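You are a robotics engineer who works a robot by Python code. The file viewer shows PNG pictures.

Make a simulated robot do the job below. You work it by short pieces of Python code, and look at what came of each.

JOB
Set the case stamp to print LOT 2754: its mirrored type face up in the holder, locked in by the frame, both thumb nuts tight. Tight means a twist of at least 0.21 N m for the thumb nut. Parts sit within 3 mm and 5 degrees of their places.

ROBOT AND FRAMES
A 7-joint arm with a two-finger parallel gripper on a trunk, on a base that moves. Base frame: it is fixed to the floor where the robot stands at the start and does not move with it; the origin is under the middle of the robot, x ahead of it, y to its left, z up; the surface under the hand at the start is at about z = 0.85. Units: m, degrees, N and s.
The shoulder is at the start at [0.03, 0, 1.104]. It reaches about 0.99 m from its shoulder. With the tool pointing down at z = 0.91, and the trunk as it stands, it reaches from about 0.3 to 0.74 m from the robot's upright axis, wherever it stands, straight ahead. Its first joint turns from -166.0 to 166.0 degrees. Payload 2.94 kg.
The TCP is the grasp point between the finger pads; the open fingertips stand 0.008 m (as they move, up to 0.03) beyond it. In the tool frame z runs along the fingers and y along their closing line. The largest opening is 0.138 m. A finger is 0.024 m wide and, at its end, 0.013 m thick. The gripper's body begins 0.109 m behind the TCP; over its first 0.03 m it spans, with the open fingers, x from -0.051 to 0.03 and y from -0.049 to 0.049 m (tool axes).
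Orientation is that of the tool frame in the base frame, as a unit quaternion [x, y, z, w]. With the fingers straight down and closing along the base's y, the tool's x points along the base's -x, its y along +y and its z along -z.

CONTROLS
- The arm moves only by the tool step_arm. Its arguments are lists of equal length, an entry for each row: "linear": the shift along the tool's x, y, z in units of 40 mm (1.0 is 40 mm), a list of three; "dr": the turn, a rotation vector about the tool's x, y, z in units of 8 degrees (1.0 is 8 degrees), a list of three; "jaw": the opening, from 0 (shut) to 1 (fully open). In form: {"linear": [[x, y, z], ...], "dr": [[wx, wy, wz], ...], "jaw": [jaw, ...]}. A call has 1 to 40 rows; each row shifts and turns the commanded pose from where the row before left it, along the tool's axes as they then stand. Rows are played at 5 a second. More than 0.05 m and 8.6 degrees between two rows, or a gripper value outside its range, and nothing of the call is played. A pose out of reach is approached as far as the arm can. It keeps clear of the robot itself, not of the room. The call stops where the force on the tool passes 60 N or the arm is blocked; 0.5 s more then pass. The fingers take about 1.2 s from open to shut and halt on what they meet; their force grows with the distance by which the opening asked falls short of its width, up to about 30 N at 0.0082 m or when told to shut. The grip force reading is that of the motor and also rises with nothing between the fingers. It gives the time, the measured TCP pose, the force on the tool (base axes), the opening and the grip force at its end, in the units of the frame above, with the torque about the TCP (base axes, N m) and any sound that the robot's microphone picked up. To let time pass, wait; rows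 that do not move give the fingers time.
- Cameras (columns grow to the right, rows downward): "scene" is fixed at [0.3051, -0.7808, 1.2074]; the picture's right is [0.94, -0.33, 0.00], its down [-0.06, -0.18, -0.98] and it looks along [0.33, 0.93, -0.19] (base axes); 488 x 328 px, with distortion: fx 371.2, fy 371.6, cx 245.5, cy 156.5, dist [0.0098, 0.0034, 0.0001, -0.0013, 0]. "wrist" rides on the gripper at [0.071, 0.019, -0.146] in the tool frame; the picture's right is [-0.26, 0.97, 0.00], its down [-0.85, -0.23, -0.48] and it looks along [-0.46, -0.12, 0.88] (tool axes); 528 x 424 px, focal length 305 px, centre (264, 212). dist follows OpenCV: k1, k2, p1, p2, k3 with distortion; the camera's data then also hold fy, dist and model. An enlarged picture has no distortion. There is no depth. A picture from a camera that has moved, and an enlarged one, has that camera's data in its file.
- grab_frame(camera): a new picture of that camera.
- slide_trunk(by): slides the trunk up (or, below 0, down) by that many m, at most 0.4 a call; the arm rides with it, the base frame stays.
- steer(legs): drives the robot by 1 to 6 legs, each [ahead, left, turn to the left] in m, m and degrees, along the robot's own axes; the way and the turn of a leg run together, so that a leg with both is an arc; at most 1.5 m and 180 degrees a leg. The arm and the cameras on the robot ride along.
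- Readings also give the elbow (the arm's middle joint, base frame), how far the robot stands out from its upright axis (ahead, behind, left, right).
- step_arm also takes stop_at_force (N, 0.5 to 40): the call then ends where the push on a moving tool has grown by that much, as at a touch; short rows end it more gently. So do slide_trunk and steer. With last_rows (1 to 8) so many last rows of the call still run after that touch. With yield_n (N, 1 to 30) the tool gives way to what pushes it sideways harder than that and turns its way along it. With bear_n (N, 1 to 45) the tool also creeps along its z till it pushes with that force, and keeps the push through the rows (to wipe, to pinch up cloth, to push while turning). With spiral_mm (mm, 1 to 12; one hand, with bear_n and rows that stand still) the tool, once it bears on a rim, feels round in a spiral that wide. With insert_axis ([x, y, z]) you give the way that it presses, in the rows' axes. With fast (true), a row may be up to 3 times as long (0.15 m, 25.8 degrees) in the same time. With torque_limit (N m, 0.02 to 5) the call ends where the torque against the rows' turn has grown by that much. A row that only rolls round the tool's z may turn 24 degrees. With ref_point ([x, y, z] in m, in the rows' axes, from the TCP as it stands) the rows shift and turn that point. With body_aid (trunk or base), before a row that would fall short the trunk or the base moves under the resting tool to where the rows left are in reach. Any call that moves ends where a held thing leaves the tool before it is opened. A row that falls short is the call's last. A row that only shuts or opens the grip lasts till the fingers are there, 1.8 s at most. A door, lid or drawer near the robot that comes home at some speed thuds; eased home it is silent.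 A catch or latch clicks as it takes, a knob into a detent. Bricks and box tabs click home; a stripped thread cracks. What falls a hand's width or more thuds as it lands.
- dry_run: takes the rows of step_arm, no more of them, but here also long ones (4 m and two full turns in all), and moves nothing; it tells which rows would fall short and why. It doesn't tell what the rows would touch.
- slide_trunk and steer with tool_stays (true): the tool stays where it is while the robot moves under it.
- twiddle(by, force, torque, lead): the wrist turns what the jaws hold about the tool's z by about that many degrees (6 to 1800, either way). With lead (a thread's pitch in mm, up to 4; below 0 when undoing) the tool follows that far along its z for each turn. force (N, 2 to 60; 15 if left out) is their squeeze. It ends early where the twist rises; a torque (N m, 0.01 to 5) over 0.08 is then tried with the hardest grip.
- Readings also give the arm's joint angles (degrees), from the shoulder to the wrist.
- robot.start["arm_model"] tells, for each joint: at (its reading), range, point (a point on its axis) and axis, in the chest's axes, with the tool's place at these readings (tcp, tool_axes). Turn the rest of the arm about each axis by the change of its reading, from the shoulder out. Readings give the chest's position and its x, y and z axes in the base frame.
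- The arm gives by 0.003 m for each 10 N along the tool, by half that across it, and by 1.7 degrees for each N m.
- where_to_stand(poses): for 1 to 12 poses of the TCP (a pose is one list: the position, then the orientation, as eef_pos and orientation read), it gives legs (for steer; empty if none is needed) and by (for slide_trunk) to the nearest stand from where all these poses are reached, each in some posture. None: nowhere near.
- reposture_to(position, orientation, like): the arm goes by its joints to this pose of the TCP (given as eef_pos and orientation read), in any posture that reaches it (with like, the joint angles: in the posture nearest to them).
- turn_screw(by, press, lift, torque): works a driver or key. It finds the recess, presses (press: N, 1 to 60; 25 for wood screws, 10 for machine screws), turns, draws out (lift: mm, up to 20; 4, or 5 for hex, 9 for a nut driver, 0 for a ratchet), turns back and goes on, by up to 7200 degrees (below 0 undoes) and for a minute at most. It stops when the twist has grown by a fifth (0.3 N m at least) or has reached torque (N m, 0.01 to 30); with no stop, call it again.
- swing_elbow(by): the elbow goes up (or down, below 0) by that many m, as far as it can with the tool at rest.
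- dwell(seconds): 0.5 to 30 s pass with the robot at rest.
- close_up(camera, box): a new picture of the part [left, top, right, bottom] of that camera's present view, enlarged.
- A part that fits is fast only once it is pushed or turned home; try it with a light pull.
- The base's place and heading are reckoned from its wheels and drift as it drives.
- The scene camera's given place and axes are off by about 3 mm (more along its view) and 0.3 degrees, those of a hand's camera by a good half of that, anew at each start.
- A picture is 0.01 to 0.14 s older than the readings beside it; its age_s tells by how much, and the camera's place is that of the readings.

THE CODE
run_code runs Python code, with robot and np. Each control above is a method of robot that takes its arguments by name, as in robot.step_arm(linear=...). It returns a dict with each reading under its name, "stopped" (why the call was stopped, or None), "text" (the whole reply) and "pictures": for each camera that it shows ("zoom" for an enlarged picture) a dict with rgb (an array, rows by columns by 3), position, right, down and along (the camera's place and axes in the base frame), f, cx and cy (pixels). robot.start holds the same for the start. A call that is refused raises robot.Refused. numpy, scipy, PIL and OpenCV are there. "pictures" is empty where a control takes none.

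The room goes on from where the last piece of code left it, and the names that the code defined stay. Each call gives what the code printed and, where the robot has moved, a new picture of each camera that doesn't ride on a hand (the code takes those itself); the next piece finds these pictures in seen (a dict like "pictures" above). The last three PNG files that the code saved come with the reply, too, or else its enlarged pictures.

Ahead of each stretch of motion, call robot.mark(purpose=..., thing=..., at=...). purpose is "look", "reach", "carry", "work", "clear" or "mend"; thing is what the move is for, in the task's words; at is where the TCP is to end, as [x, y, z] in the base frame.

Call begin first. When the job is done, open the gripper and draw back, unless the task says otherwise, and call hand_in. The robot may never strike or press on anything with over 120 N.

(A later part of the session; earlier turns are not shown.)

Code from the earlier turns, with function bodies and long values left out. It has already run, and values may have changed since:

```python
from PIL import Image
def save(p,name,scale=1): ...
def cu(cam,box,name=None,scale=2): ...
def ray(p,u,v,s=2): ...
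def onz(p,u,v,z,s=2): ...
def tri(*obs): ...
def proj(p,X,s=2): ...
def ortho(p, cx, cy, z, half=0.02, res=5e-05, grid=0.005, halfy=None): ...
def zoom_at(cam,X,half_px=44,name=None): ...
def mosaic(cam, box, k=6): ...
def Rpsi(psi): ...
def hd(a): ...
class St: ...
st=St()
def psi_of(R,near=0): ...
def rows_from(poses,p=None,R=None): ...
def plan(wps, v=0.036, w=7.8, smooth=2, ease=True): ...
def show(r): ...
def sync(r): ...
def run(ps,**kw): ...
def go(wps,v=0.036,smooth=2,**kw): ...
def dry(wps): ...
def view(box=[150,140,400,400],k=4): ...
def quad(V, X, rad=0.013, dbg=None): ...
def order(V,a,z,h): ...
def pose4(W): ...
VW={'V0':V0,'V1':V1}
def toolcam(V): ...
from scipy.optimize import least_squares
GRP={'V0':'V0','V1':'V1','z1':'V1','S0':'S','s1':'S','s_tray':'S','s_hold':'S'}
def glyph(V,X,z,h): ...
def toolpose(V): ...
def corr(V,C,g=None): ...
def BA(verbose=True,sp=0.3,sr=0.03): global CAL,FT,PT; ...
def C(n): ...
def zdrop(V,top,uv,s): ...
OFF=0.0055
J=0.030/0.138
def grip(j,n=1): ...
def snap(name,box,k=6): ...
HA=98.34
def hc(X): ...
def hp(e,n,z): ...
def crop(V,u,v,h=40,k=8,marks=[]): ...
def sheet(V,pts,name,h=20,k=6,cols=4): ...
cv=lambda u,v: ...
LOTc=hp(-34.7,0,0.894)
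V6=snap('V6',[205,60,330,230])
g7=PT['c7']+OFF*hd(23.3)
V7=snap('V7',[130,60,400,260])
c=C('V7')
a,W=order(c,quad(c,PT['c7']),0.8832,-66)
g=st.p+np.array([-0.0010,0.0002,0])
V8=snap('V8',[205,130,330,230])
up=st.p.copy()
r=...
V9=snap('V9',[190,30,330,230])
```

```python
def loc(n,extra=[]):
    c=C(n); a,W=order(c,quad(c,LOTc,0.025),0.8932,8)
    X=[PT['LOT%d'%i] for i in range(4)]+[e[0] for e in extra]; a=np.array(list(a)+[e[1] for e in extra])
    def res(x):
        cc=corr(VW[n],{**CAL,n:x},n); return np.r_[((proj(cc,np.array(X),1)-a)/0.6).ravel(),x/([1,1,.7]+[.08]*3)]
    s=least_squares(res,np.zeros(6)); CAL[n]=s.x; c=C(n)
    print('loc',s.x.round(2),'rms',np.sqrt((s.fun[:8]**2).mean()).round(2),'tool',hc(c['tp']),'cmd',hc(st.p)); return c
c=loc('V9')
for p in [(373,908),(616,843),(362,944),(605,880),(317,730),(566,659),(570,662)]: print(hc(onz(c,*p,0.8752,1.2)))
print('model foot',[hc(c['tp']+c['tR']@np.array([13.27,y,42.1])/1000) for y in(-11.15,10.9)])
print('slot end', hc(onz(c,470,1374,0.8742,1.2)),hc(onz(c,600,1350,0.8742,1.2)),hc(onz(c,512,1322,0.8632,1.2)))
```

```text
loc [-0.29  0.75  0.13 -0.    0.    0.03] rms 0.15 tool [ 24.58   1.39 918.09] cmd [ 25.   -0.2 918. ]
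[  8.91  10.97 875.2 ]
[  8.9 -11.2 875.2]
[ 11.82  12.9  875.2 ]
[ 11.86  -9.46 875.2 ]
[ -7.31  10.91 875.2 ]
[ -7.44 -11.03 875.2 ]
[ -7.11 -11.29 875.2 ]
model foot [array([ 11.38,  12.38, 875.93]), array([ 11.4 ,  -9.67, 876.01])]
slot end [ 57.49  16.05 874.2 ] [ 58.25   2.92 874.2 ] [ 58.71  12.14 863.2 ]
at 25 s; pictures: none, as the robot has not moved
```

```python
r=go([(hp(23.8,-1.6,0.915),HA,0,0.003),(hp(23.2,-1.6,0.909),HA,0,0.003),(hp(22.3,-1.6,0.9053),HA,0,0.0015)],smooth=0.5,stop_at_force=4)
V10=snap('V10',[190,30,330,230]); save(V10,'a.png',1.2); c=loc('V10')
print('model foot',[hc(c['tp']+c['tR']@np.array([13.27,y,42.1])/1000) for y in(-11.15,10.9)])
s9=zoom_at('scene',hp(0,0,0.88),25,'b.png')
```

```text
t 26.8 pos [0.488, 0.3269, 0.9074] psi 98.19 zax [ 0.0041  0.0017 -1.    ] F [2.6, -0.2, 0.5] T [-0.03, -0.09, 0.01] w 0.0139 gf 29.8 stop stopped in row 7: the force on the tool changed by as much as was asked; the commanded pose now lies on the row's line, as far along as the tool got
   q [-13.7, 44.7, 33.5, 85.7, -27.6, 57.7, -43.9] cmd [0.4871 0.3276 0.9053] {"joints allow a turn about the tool's z of": [270.0, -150.0], 'stopped in row 7': "the force on the tool changed by as much as was asked; the commanded pose now lies on the row's line, as far along as the tool got"}
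V10 tool [0.4884 0.3275 0.9067] psi 98.37 z [ 0.0039  0.0018 -1.    ]
loc [-0.43  0.27  0.69 -0.    0.   -0.05] rms 0.2 tool [ 22.28  -0.72 907.35] cmd [ 21.44  -0.82 907.4 ]
model foot [array([  9.06,  10.6 , 865.29]), array([  9.07, -11.45, 865.19])]
at 27 s; pictures: scene, a.png, b.png
```

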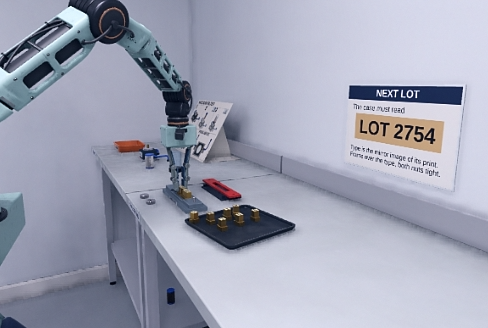

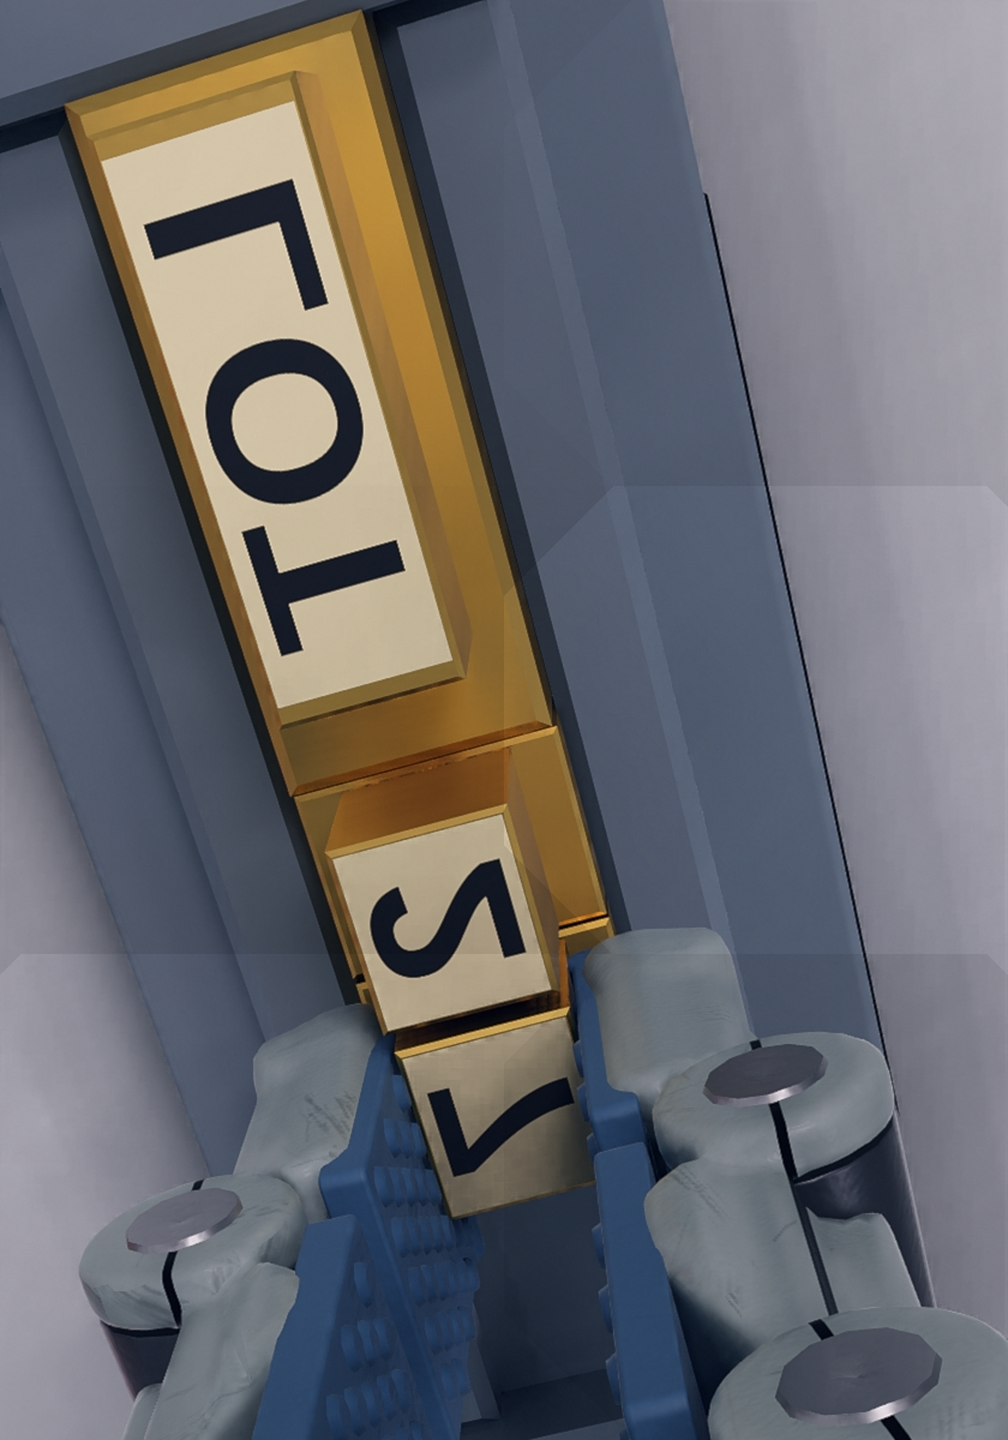

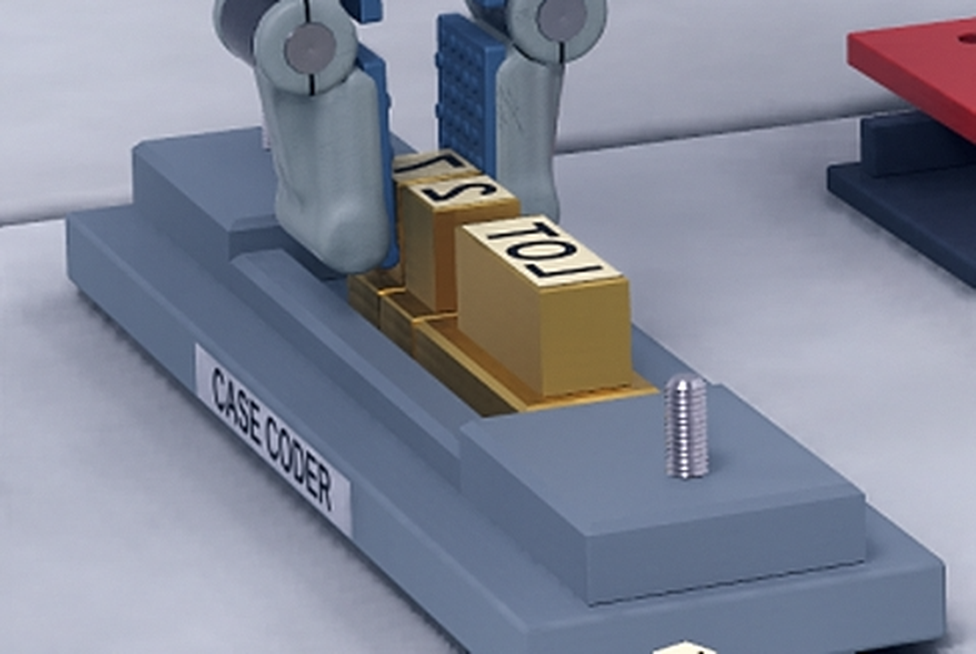

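```python
import re
def run(ps,**kw):
    for i in range(0,len(ps),40):
        ch=ps[i:i+40]; prev=[(st.p.copy(),st.R,st.jaw,st.psi)]+ch
        r=robot.step_arm(**rows_from([c[:3] for c in ch]),**kw); st.r=r
        st.p=np.array(ch[-1][0]); st.R=ch[-1][1]; st.jaw=ch[-1][2]; st.psi=ch[-1][3]
        if r['stopped']:
            m=re.search(r'row (\d+)',r['stopped'])
            if m and "row's line" in r['stopped']:
                k=int(m.group(1)); a,b=prev[k-1],prev[k]; d=np.array(b[0])-a[0]
                t=((np.array(r['eef_pos'])-a[0])@d)/max(d@d,1e-12); print('row fraction',t)
                t=np.clip(t,0,1)
                st.p=a[0]+d*t; st.psi=a[3]+(b[3]-a[3])*t; st.R=Rpsi(st.psi); st.jaw=b[2]
            else: sync(r)
            show(r); return r
    show(r); return r
st.p=hp(22.8,-1.6,0.9074); st.psi=HA; st.R=Rpsi(HA)
r=go([(hp(22.3,-1.0,0.9052),HA,0,0.001)],smooth=0.3,stop_at_force=5)
V10=snap('V10',[190,30,330,230]); c=loc('V10')
print('model foot',[hc(c['tp']+c['tR']@np.array([13.27,y,42.1])/1000) for y in(-11.15,10.9)])
Image.fromarray(V10['rgb'][550:1100,150:700]).resize((825,825)).save('a.png')
s9=zoom_at('scene',hp(0,0,0.88),25,'b.png')
```

```text
t 27.6 pos [0.488, 0.3268, 0.9074] psi 98.35 zax [ 0.0054  0.0032 -1.    ] F [3.7, 0.9, 3.5] T [0.0, -0.12, 0.0] w 0.0139 gf 30.0 stop None
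   q [-13.6, 44.7, 33.6, 85.8, -27.6, 57.5, -43.9] cmd [0.4877 0.3277 0.9052] {"joints allow a turn about the tool's z of": [270.0, -150.0]}
V10 tool [0.488  0.3277 0.9074] psi 98.33 z [ 0.0046  0.0035 -1.    ]
loc [-0.42  0.29  0.64 -0.    0.   -0.05] rms 0.2 tool [ 22.25  -0.73 907.34] cmd [ 22.3  -1.  905.2]
model foot [array([  9.09,  10.63, 865.26]), array([  9.1 , -11.42, 865.15])]
at 28 s; pictures: scene, a.png, b.png
```

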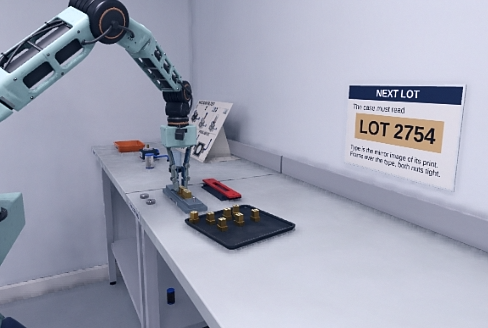

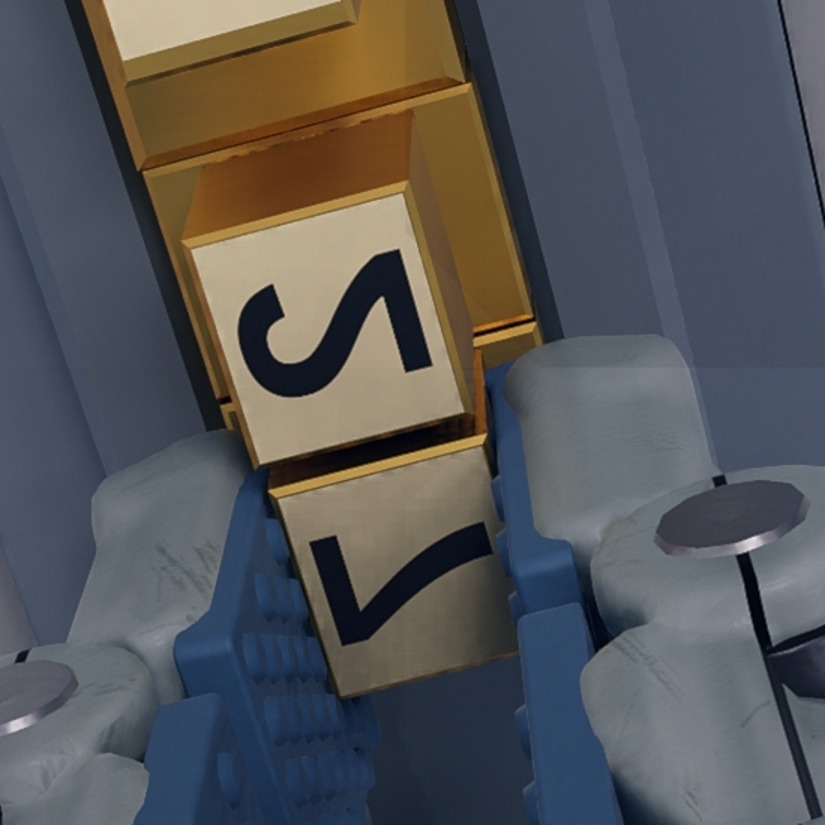

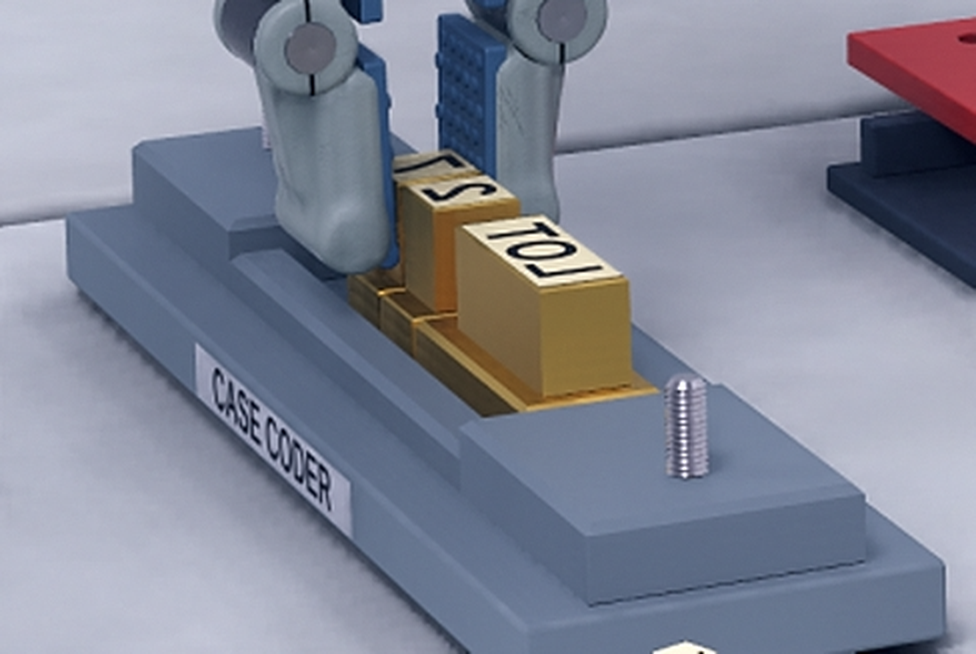

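```python
robot.mark(purpose='clear',thing='type 7',at=hp(22.6,-0.5,0.948).tolist())
r=run([(hp(22.4,-0.6,0.9068),st.R,J,st.psi)]+[(hp(22.4,-0.6,0.9068),st.R,J,st.psi)])
g5=PT['g5']+OFF*hd(-7)
robot.mark(purpose='reach',thing='type 5',at=[float(g5[0]),float(g5[1]),0.898])
r=go([(hp(22.8,-0.4,0.948),HA,J,0.02),([g5[0],g5[1],0.945],-7,J),([g5[0],g5[1],0.922],-7,J,0.02)],smooth=1.5)
V11=snap('V11',[130,60,400,260]); save(V11,'a.png',0.7)
c=C('V11'); a,W=order(c,quad(c,PT['g5']),0.8832,-97); print(pose4(W), 'in tool',c['tR'].T@(W.mean(0)-c['tp']),'shift',W.mean(0)-c['tp']+OFF*hd(-7))
s7=zoom_at('scene',hp(0,0,0.88),25,'b.png')
```

```text
t 28.2 pos [0.4871, 0.3268, 0.9064] psi 98.35 zax [-0.0041 -0.0017 -1.    ] F [0.2, 0.1, -0.2] T [-0.01, -0.03, -0.01] w 0.03 gf 0.0 stop None
   q [-13.6, 45.0, 33.6, 85.3, -27.3, 58.4, -44.2] cmd [0.4881 0.3279 0.9068] {"joints allow a turn about the tool's z of": [270.0, -150.0]}
t 32.3 pos [0.6071, 0.1203, 0.9212] psi -7.22 zax [-0.0041 -0.0017 -1.    ] F [0.2, 0.6, 0.2] T [0.04, -0.03, 0.0] w 0.03 gf 0.0 stop None
   q [-6.4, 43.6, 8.8, 77.2, -7.0, 59.8, 23.5] cmd [0.607 0.122 0.922] {"joints allow a turn about the tool's z of": [180.0, -220.0]}
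V11 tool [0.6066 0.122  0.9219] psi -7.09 z [-0.0024  0.0009 -1.    ]
(array([0.6005, 0.1237, 0.8832]), np.float64(-96.82), np.float64(-96.76), np.float64(13.11), np.float64(14.09)) in tool [0.0061 0.0009 0.0387] shift [-0.0006  0.001  -0.0387]
at 32 s; pictures: scene, a.png, b.png
```

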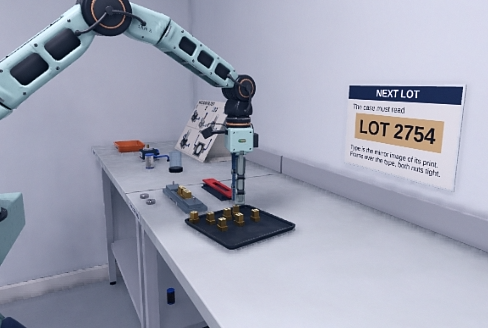

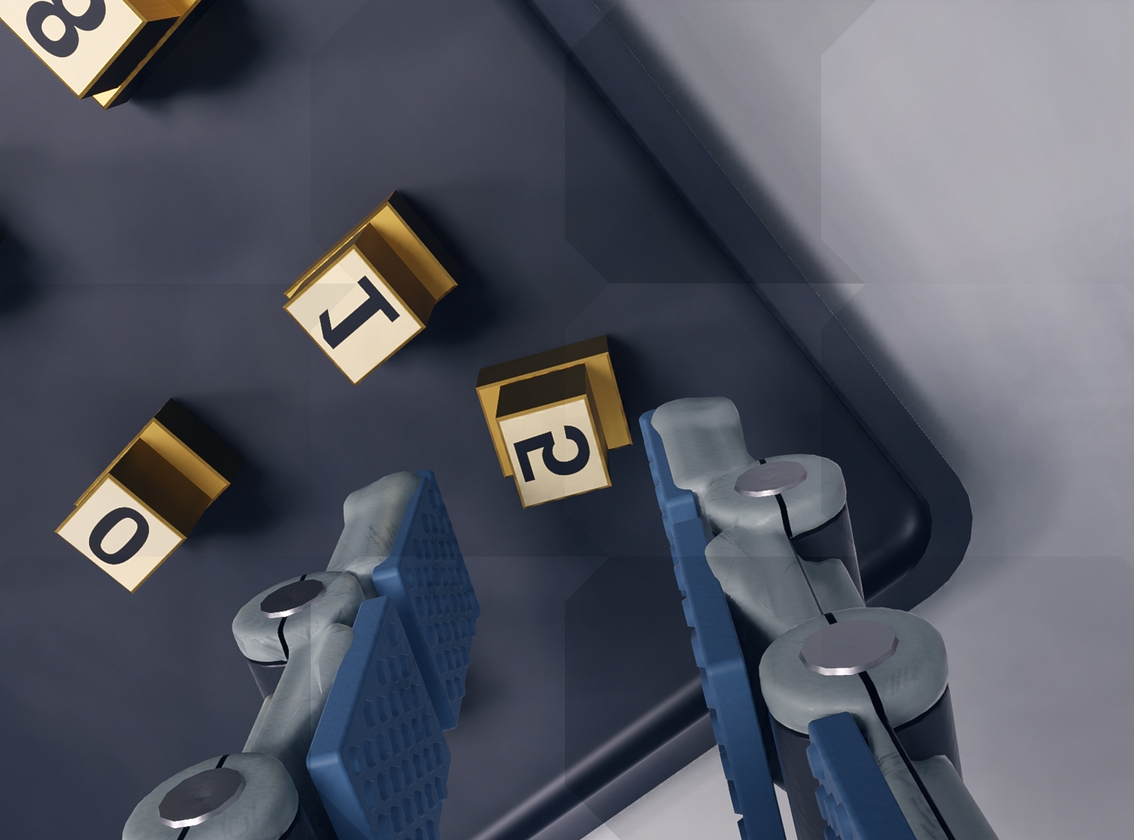

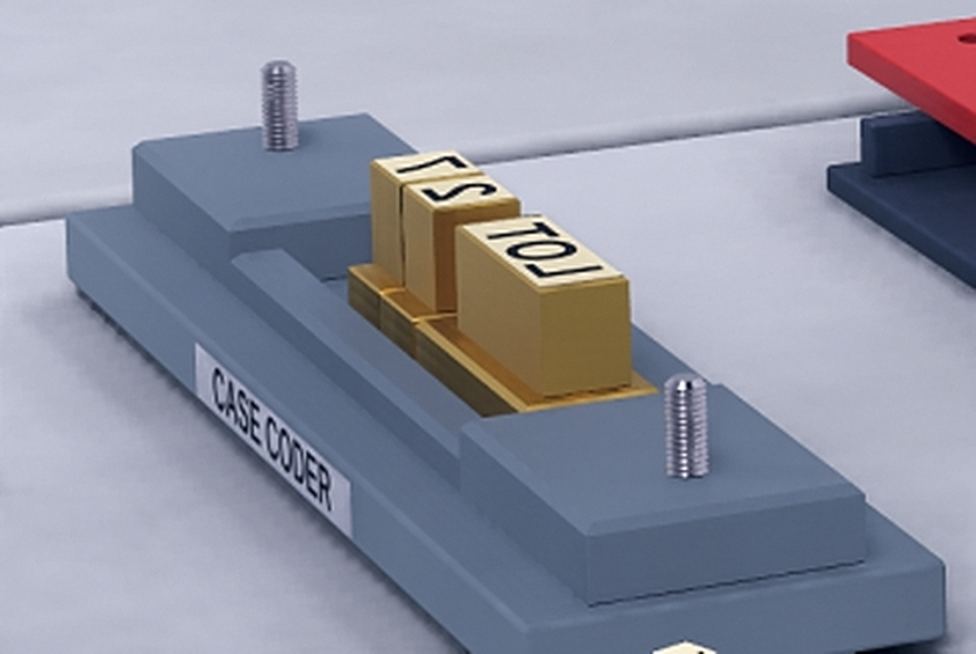

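```python
g=st.p+np.array([-0.0005,0.0009,0]); g[2]=0.898
r=go([([g[0],g[1],0.912],-6.8,J,0.012),(g,-6.8,J,0.012)],smooth=1)
r=grip(0.0)
assert 0.012<r['grip_width']<0.015
V12=snap('V12',[205,130,330,230]); save(V12,'c.png')
robot.mark(purpose='carry',thing='type 5',at=hp(38.3,-0.3,0.9065).tolist())
up=st.p.copy(); up[2]=0.95
r=go([(up,st.psi,0,0.022),(hp(43,-0.5,0.962),HA,0),(hp(42,-0.5,0.94),HA,0,0.014),(hp(41,-0.5,0.918),HA,0,0.009)],smooth=1.5)
V13=snap('V13',[180,0,330,230]); save(V13,'a.png',1.0); c=loc('V13')
print('model foot',[hc(c['tp']+c['tR']@np.array([13.27,y,42.1])/1000) for y in(-11.15,10.9)])
s9=zoom_at('scene',hp(0,0,0.88),25,'b.png')
```

```text
t 33.4 pos [0.6057, 0.1229, 0.8985] psi -7.22 zax [-0.0021 -0.0019 -1.    ] F [0.3, 0.6, 1.0] T [0.03, 0.01, -0.03] w 0.03 gf 0.0 stop None
   q [-6.7, 45.4, 8.5, 78.3, -7.2, 57.0, 23.7] cmd [0.6065 0.1229 0.898 ] {"joints allow a turn about the tool's z of": [180.0, -220.0]}
t 34.2 pos [0.6056, 0.1228, 0.8986] psi -6.77 zax [-0.0041 -0.0018 -1.    ] F [-0.9, -0.1, 1.1] T [-0.03, 0.0, -0.02] w 0.014 gf 30.0 stop None
   q [-6.6, 45.4, 8.5, 78.3, -7.3, 57.0, 23.4] cmd [0.6065 0.1229 0.898 ] {'mean force': [0.05, -0.08, -0.34], "joints allow a turn about the tool's z of": [180.0, -220.0]}
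V12 tool [0.6072 0.1219 0.8985] psi -6.81 z [-0.0017 -0.0011 -1.    ]
t 39.0 pos [0.4852, 0.3469, 0.9186] psi 98.44 zax [ 0.0015 -0.0013 -1.    ] F [-0.5, -0.2, -1.0] T [0.01, -0.03, 0.0] w 0.014 gf 30.1 stop None
   q [-16.4, 45.1, 32.8, 82.6, -26.3, 60.2, -43.6] cmd [0.4855 0.3463 0.918 ] {"joints allow a turn about the tool's z of": [270.0, -150.0]}
V13 tool [0.4844 0.3474 0.9186] psi 98.32 z [-0.001  -0.0007 -1.    ]
loc [ 0.2  -0.86  0.76 -0.01  0.07  0.27] rms 6.25 tool [ 41.37  -1.28 919.4 ] cmd [ 41.   -0.5 918. ]
model foot [array([ 28.13,   9.82, 877.28]), array([ 28.03, -12.23, 877.33])]
at 39 s; pictures: scene, c.png, a.png, b.png
```

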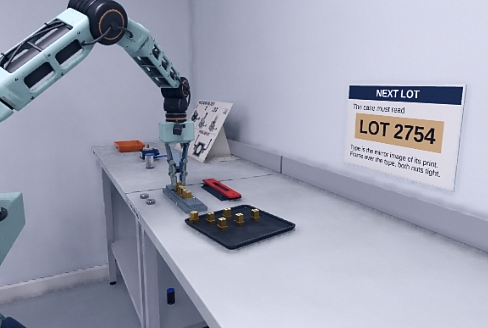

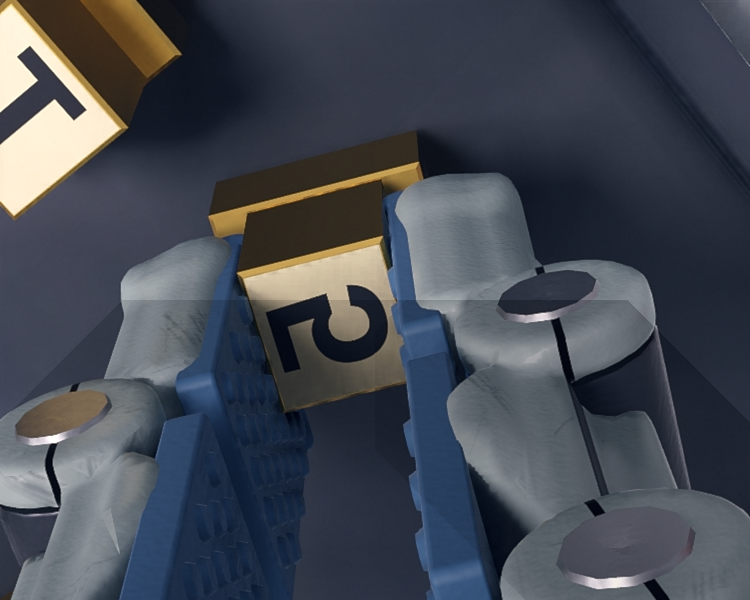

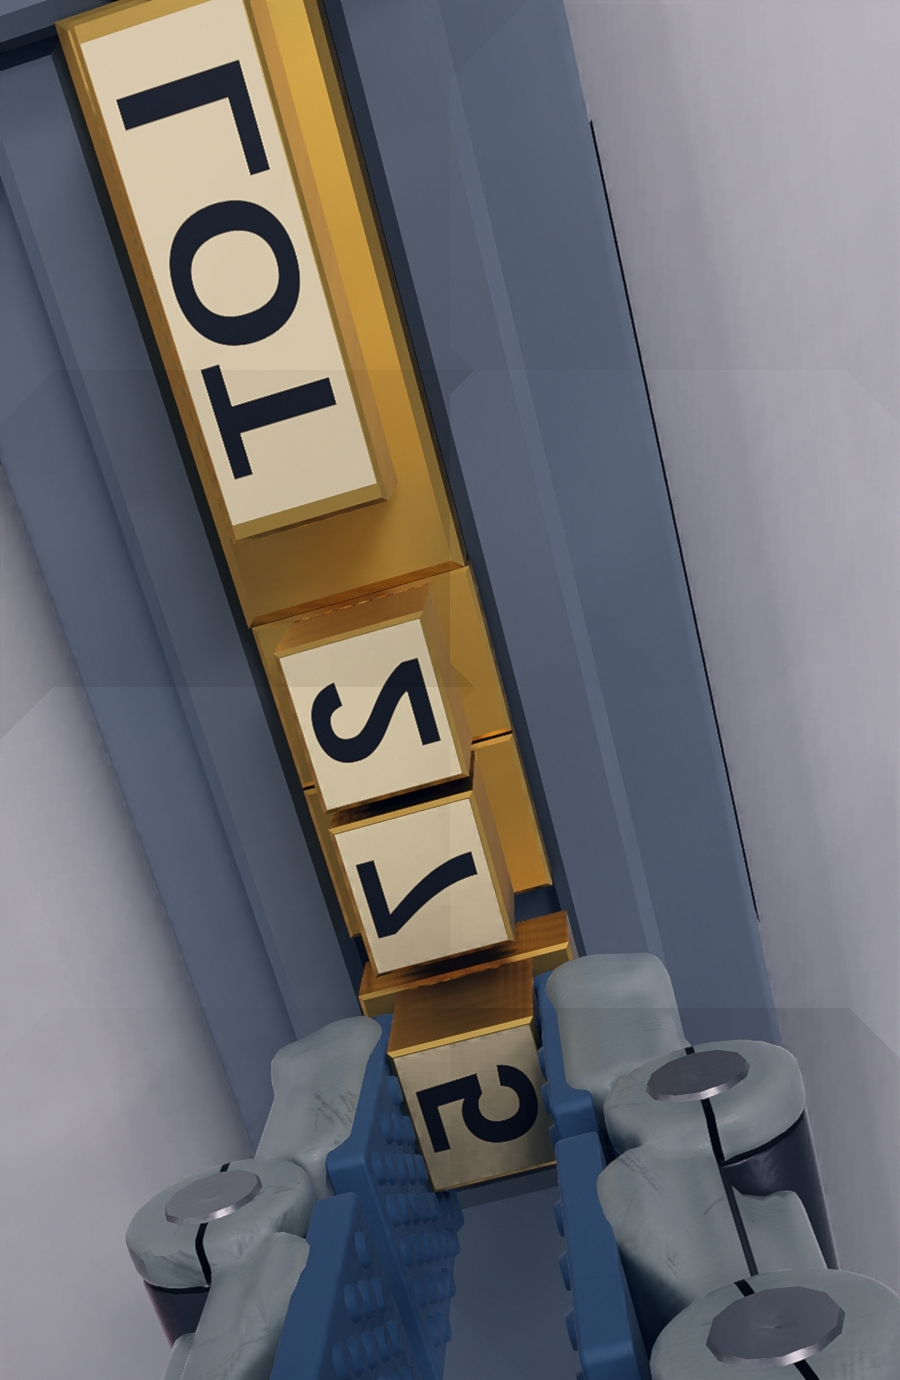

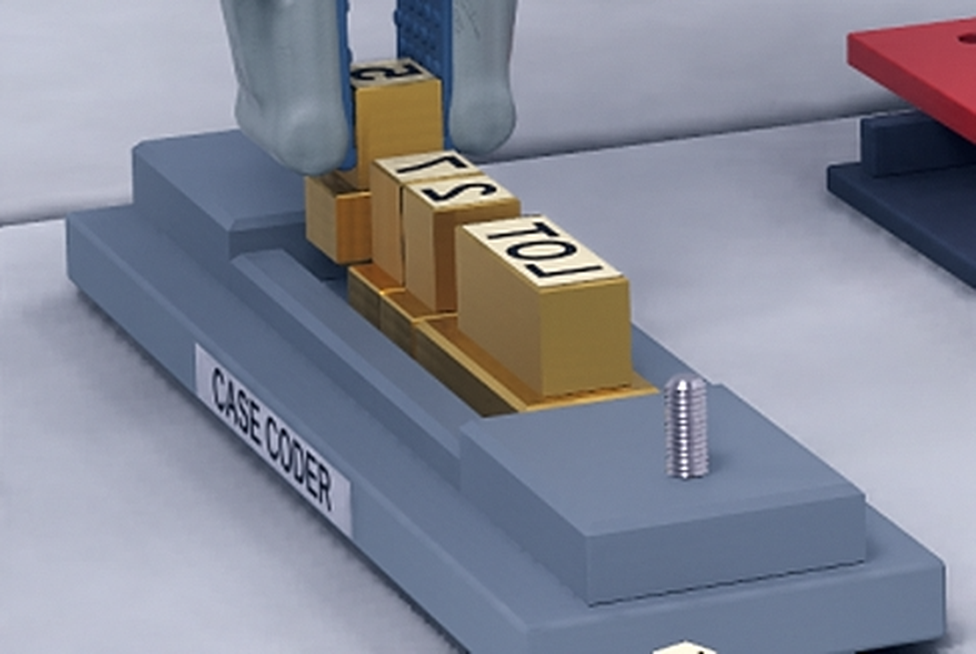

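```python
def loc2(n,X,a,sig=0.7):
    a=np.array(a,float)
    def res(x):
        cc=corr(VW[n],{**CAL,n:x},n); return np.r_[((proj(cc,np.array(X),1)-a)/sig).ravel(),x/([1,1,.7]+[.08]*3)]
    s=least_squares(res,np.zeros(6)); CAL[n]=s.x; c=C(n)
    print('loc',s.x.round(2),'rms',np.sqrt((s.fun[:-6]**2).mean()).round(2),'tool',hc(c['tp']),'cmd',hc(st.p)); return c
c=loc2('V13',[PT[k] for k in('LOT0','LOT1','LOT3','fe0','fe1')],[(232,525),(379,484),(80,44),(251,626),(466,563)])
print('model foot',[hc(c['tp']+c['tR']@np.array([13.55,y,41.8])/1000) for y in(-11.05,10.95)])
for p in [(352,938),(553,884),(367,964),(567,910)]: print(hc(onz(c,*p,0.8752,1)))
for e in (0.9,17):
    a,W=order(c,quad(c,hp(e,0,0.8932),0.009),0.8932,8); print(pose4(W),hc(W.mean(0)))
```

```text
loc [ 0.7  -0.7   0.07  0.11 -0.02 -0.03] rms 1.58 tool [ 41.45  -0.76 918.71] cmd [ 41.   -0.5 918. ]
model foot [array([ 27.95,  10.26, 876.89]), array([ 27.97, -11.74, 876.9 ])]
[ 25.57  11.03 875.2 ]
[ 25.52 -11.1  875.2 ]
[ 28.75  10.35 875.2 ]
[ 28.62 -11.82 875.2 ]
(array([0.4917, 0.3067, 0.8932]), np.float64(8.14), np.float64(8.14), np.float64(13.07), np.float64(14.08)) [  0.91  -0.08 893.2 ]
(array([0.4894, 0.323 , 0.8932]), np.float64(8.23), np.float64(8.22), np.float64(13.06), np.float64(14.07)) [ 17.39   0.   893.2 ]
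at 39 s; pictures: none, as the robot has not moved
```

```python
r=go([(hp(39.8,0.15,0.915),HA,0,0.003),(hp(39.0,0.15,0.9085),HA,0,0.003),(hp(37.8,0.15,0.9073),HA,0,0.001),(hp(37.7,0.15,0.9062),HA,0,0.001)],smooth=0.5,stop_at_force=5)
V14=snap('V14',[180,0,330,230]); save(V14,'a.png',1.0)
s9=zoom_at('scene',hp(0,0,0.88),25,'b.png')
```

```text
t 40.8 pos [0.4858, 0.3437, 0.9069] psi 98.35 zax [ 0.0013  0.0015 -1.    ] F [0.6, 2.8, 1.7] T [0.09, -0.02, 0.04] w 0.014 gf 30.1 stop None
   q [-16.1, 45.6, 32.5, 83.5, -26.7, 58.5, -43.6] cmd [0.4866 0.3431 0.9062] {"joints allow a turn about the tool's z of": [270.0, -150.0]}
V14 tool [0.4859 0.3422 0.9078] psi 98.34 z [-0.0001  0.0018 -1.    ]
at 41 s; pictures: scene, a.png, b.png
```

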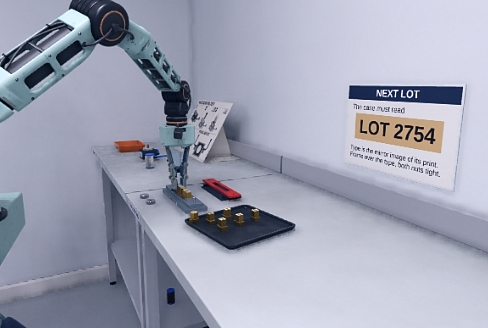

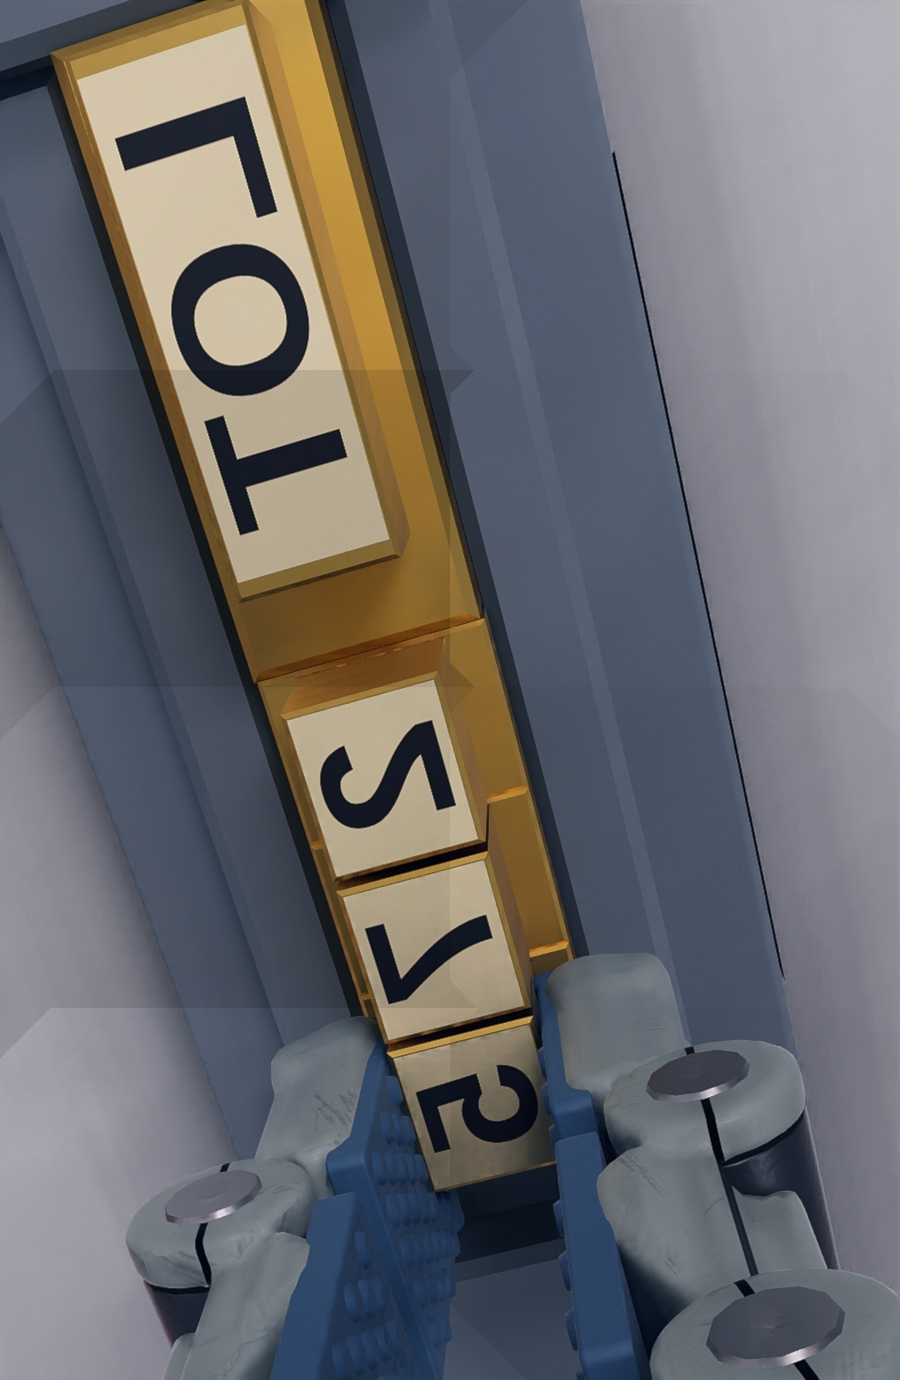

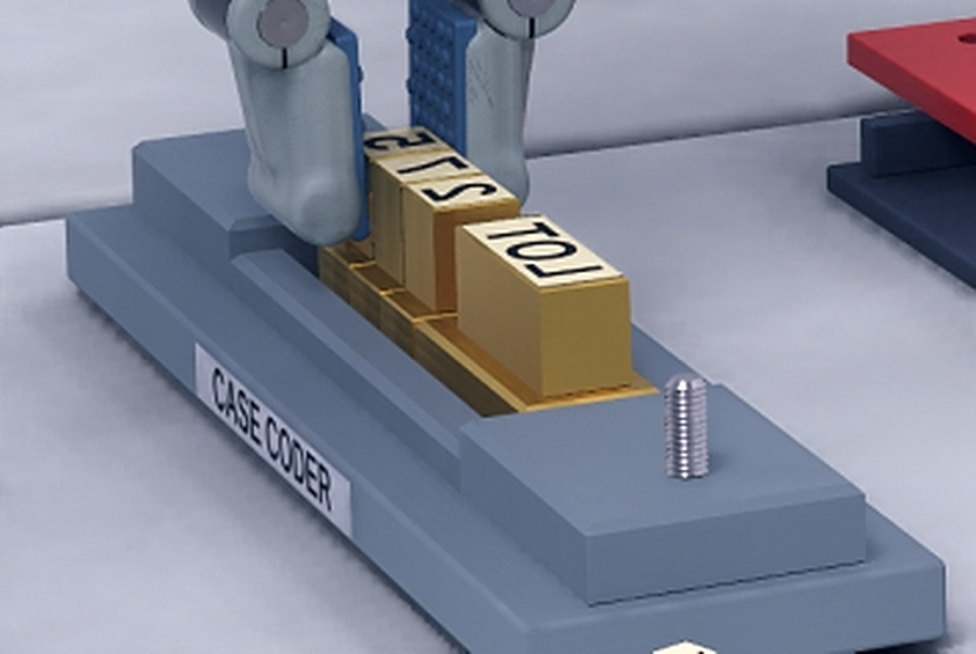

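```python
c=loc('V14'); print('slot end',hc(onz(c,455,1263,0.8742,1)),hc(onz(c,560,1238,0.8742,1)),hc(onz(c,462,1222,0.8632,1)))
robot.mark(purpose='clear',thing='type 5',at=hp(38.6,0.1,0.948).tolist())
r=run([(hp(38.2,0.15,0.9068),st.R,J,st.psi)]*2)
g4=PT['c4']+OFF*hd(118.6)
robot.mark(purpose='reach',thing='type 4',at=[float(g4[0]),float(g4[1]),0.898])
r=go([(hp(38.8,0.15,0.948),HA,J,0.02),([g4[0],g4[1],0.945],118.6,J),([g4[0],g4[1],0.922],118.6,J,0.02)],smooth=1.5)
V15=snap('V15',[130,60,400,260]); save(V15,'a.png',0.7)
c=C('V15'); a,W=order(c,quad(c,PT['c4']),0.8832,28.6); print(pose4(W), 'in tool',c['tR'].T@(W.mean(0)-c['tp']),'shift',W.mean(0)-c['tp']+OFF*hd(118.6))
s7=zoom_at('scene',[0.49,0.17,0.88],30,'b.png')
```

```text
loc [ 0.35  1.08 -0.09 -0.    0.    0.04] rms 0.19 tool [ 37.87  -0.22 907.73] cmd [ 37.7    0.15 906.2 ]
slot end [ 57.59  10.09 874.2 ] [ 57.6   -1.89 874.2 ] [ 58.21   9.72 863.2 ]
t 41.5 pos [0.4858, 0.3435, 0.9069] psi 98.35 zax [ 0.0013  0.0015 -1.    ] F [-0.1, -0.4, 0.1] T [-0.01, -0.02, 0.02] w 0.0302 gf 0.0 stop None
   q [-16.1, 45.6, 32.5, 83.5, -26.7, 58.5, -43.6] cmd [0.4865 0.3436 0.9068] {"joints allow a turn about the tool's z of": [270.0, -150.0]}
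t 44.3 pos [0.4802, 0.1116, 0.924] psi 118.66 zax [-0.0045  0.0003 -1.    ] F [-0.2, -0.1, 0.0] T [-0.01, 0.01, -0.03] w 0.0302 gf 0.0 stop None
   q [17.2, 31.5, 39.5, 107.6, -25.6, 50.3, -83.6] cmd [0.4822 0.1132 0.922 ] {"joints allow a turn about the tool's z of": [330.0, -120.0]}
V15 tool [0.4812 0.1114 0.9243] psi 118.61 z [-0.0046  0.0003 -1.    ]
(array([0.486 , 0.1088, 0.8832]), np.float64(28.74), np.float64(20.99), np.float64(10.76), np.float64(14.12)) in tool [ 0.0047 -0.0031  0.0411] shift [ 0.0022  0.0022 -0.0411]
at 44 s; pictures: scene, a.png, b.png
```

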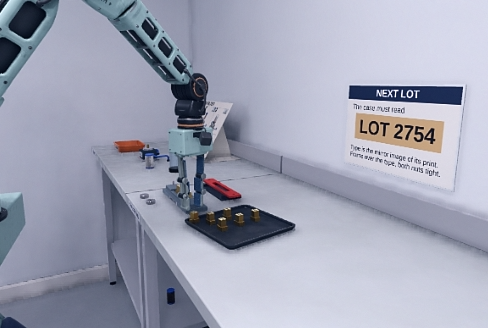

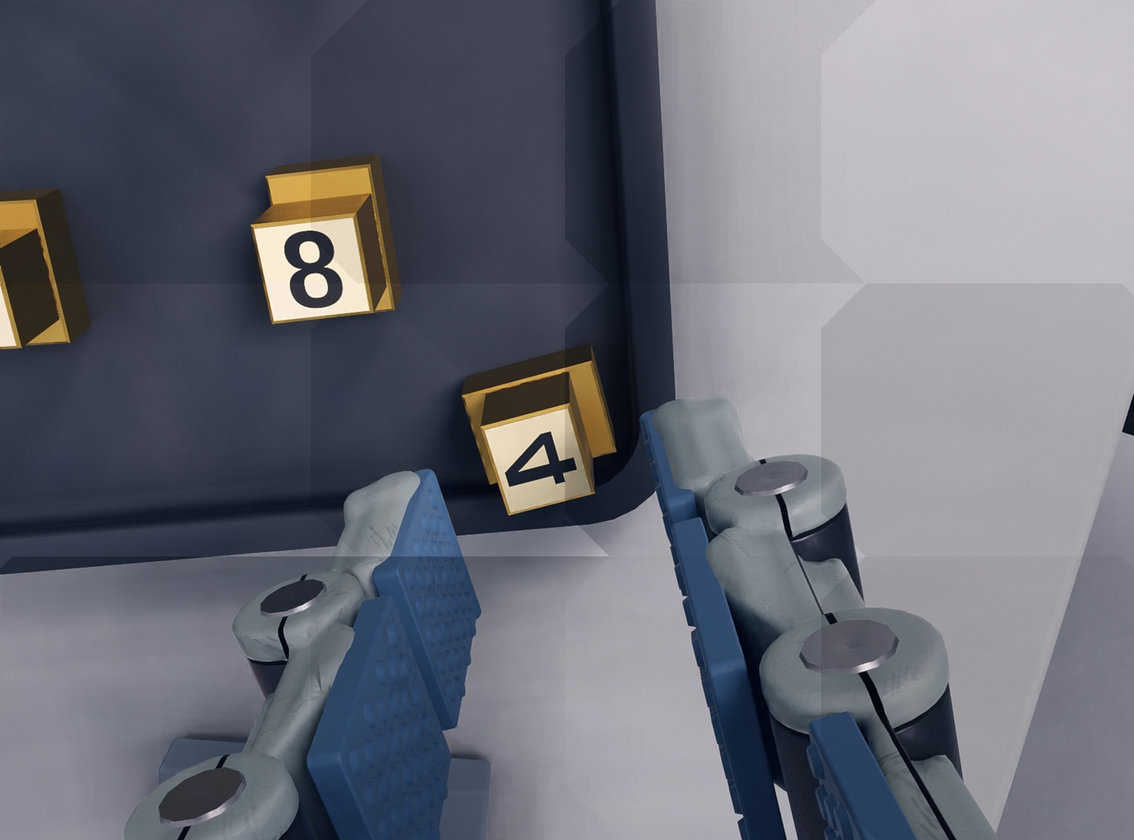

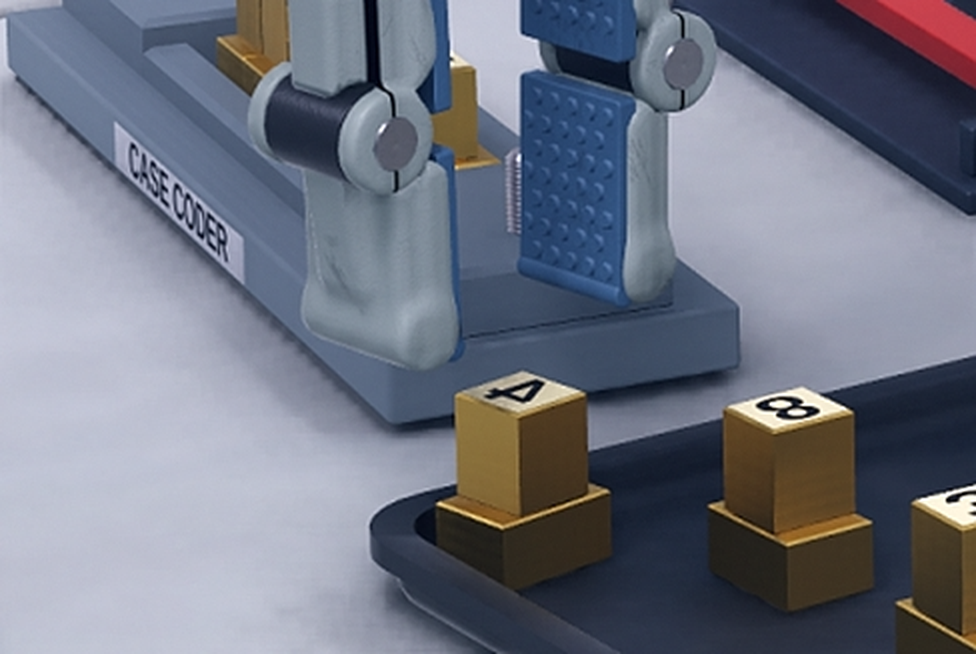

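```python
c=C('V15')
for zz in (0.8832,0.8842,0.8852):
    a,W=order(c,np.array([(479,427),(572,402),(595,493),(508,516)])/0.7,zz,28.6); print(pose4(W),'shift',W.mean(0)-c['tp']+OFF*hd(118.6))
    a,W=order(c,quad(c,PT['c8']),zz,-70); print('  8:',pose4(W))
v1=C('V1')
for zz in (0.858,0.861,0.864,0.867):
    A=onz(c,0,574,zz,.7);B=onz(c,580,525,zz,.7); d=(B-A)/np.linalg.norm(B-A); P=onz(v1,210,583,zz,.7)
    A2=onz(c,657,10,zz,.7);B2=onz(c,675,390,zz,.7); d2=(B2-A2)/np.linalg.norm(B2-A2); P2=onz(v1,300,830,zz,.7)
    print(zz,np.cross(d,P-A)[2]*1000,np.cross(d2,P2-A2)[2]*1000)
VW['s7']=s7;GRP['s7']='S'; s=C('s7')
for zz in (0.858,0.861,0.864,0.867):
    print(zz,proj(s,[onz(c,*p,zz,.7) for p in[(675,390),(655,497),(610,521),(200,556)]]).round())
```

```text
(array([0.485 , 0.1081, 0.8832]), np.float64(29.06), np.float64(28.19), np.float64(14.38), np.float64(15.11)) shift [ 0.0012  0.0015 -0.0411]
  8: (array([0.5228, 0.0876, 0.8832]), np.float64(-70.38), np.float64(-70.39), np.float64(13.08), np.float64(14.13))
(array([0.485 , 0.1077, 0.8842]), np.float64(29.06), np.float64(28.19), np.float64(14.3), np.float64(15.03)) shift [ 0.0013  0.0011 -0.0401]
  8: (array([0.5226, 0.0873, 0.8842]), np.float64(-70.38), np.float64(-70.39), np.float64(13.01), np.float64(14.05))
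(array([0.4851, 0.1073, 0.8852]), np.float64(29.06), np.float64(28.19), np.float64(14.22), np.float64(14.95)) shift [ 0.0013  0.0007 -0.0391]
  8: (array([0.5225, 0.087 , 0.8852]), np.float64(-70.38), np.float64(-70.39), np.float64(12.94), np.float64(13.98))
0.858 2.0755331639274663 1.7559819802463184
0.861 0.6148586824589741 -0.712939184044855
0.864 -0.8458157990095527 -3.18186034833601
0.867 -2.306490280478055 -5.65078151262716
0.858 [[400. 578.]
 [365. 536.]
 [399. 517.]
 [793. 419.]]
0.861 [[404. 561.]
 [369. 520.]
 [403. 502.]
 [791. 405.]]
0.864 [[408. 544.]
 [373. 504.]
 [406. 486.]
 [790. 392.]]
0.867 [[411. 528.]
 [377. 488.]
 [410. 470.]
 [789. 378.]]
at 44 s; pictures: none, as the robot has not moved
```

```python
g=st.p+np.array([0.0011,0.0012,0]); g[2]=0.8975
r=go([([g[0],g[1],0.912],118.6,J,0.012),(g,118.6,J,0.012)],smooth=1)
r=grip(0.0)
assert 0.012<r['grip_width']<0.015
V16=snap('V16',[205,130,330,230]); save(V16,'c.png')
robot.mark(purpose='carry',thing='type 4',at=hp(54.8,0,0.9065).tolist())
up=st.p.copy(); up[2]=0.957
r=go([(up,st.psi,0,0.02),(hp(59,-0.2,0.962),HA,0),(hp(58,-0.2,0.94),HA,0,0.014),(hp(57,-0.2,0.9195),HA,0,0.009)],smooth=1.5)
V17=snap('V17',[180,0,330,260]); save(V17,'a.png',1.0)
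s9=zoom_at('scene',hp(0,0,0.88),25,'b.png')
```

```text
t 45.5 pos [0.4817, 0.1133, 0.8982] psi 118.51 zax [-0.0055 -0.0014 -1.    ] F [0.4, 0.0, -0.1] T [0.02, 0.01, 0.02] w 0.0302 gf 0.1 stop None
   q [15.4, 34.2, 37.6, 108.1, -27.8, 47.4, -81.6] cmd [0.4833 0.1144 0.8975] {"joints allow a turn about the tool's z of": [330.0, -120.0]}
t 46.3 pos [0.4816, 0.1133, 0.8982] psi 118.51 zax [-0.0055 -0.0014 -1.    ] F [-0.3, 0.2, -0.2] T [0.0, -0.02, 0.0] w 0.0139 gf 29.9 stop None
   q [15.4, 34.2, 37.6, 108.1, -27.8, 47.4, -81.6] cmd [0.4833 0.1144 0.8975] {'mean force': [0.09, -0.08, 0.21], "joints allow a turn about the tool's z of": [330.0, -120.0]}
V16 tool [0.4818 0.1139 0.8978] psi 118.58 z [-0.0065 -0.0001 -1.    ]
t 49.8 pos [0.4836, 0.3617, 0.9193] psi 98.11 zax [-0.0015  0.0013 -1.    ] F [0.3, -0.7, -0.7] T [-0.01, 0.0, -0.02] w 0.0139 gf 30.2 stop None
   q [-17.5, 46.5, 33.9, 80.3, -27.3, 61.5, -42.1] cmd [0.4835 0.3622 0.9195] {"joints allow a turn about the tool's z of": [260.0, -150.0]}
V17 tool [0.4841 0.3614 0.9199] psi 98.29 z [-0.0033  0.0031 -1.    ]
at 50 s; pictures: scene, c.png, a.png, b.png
```

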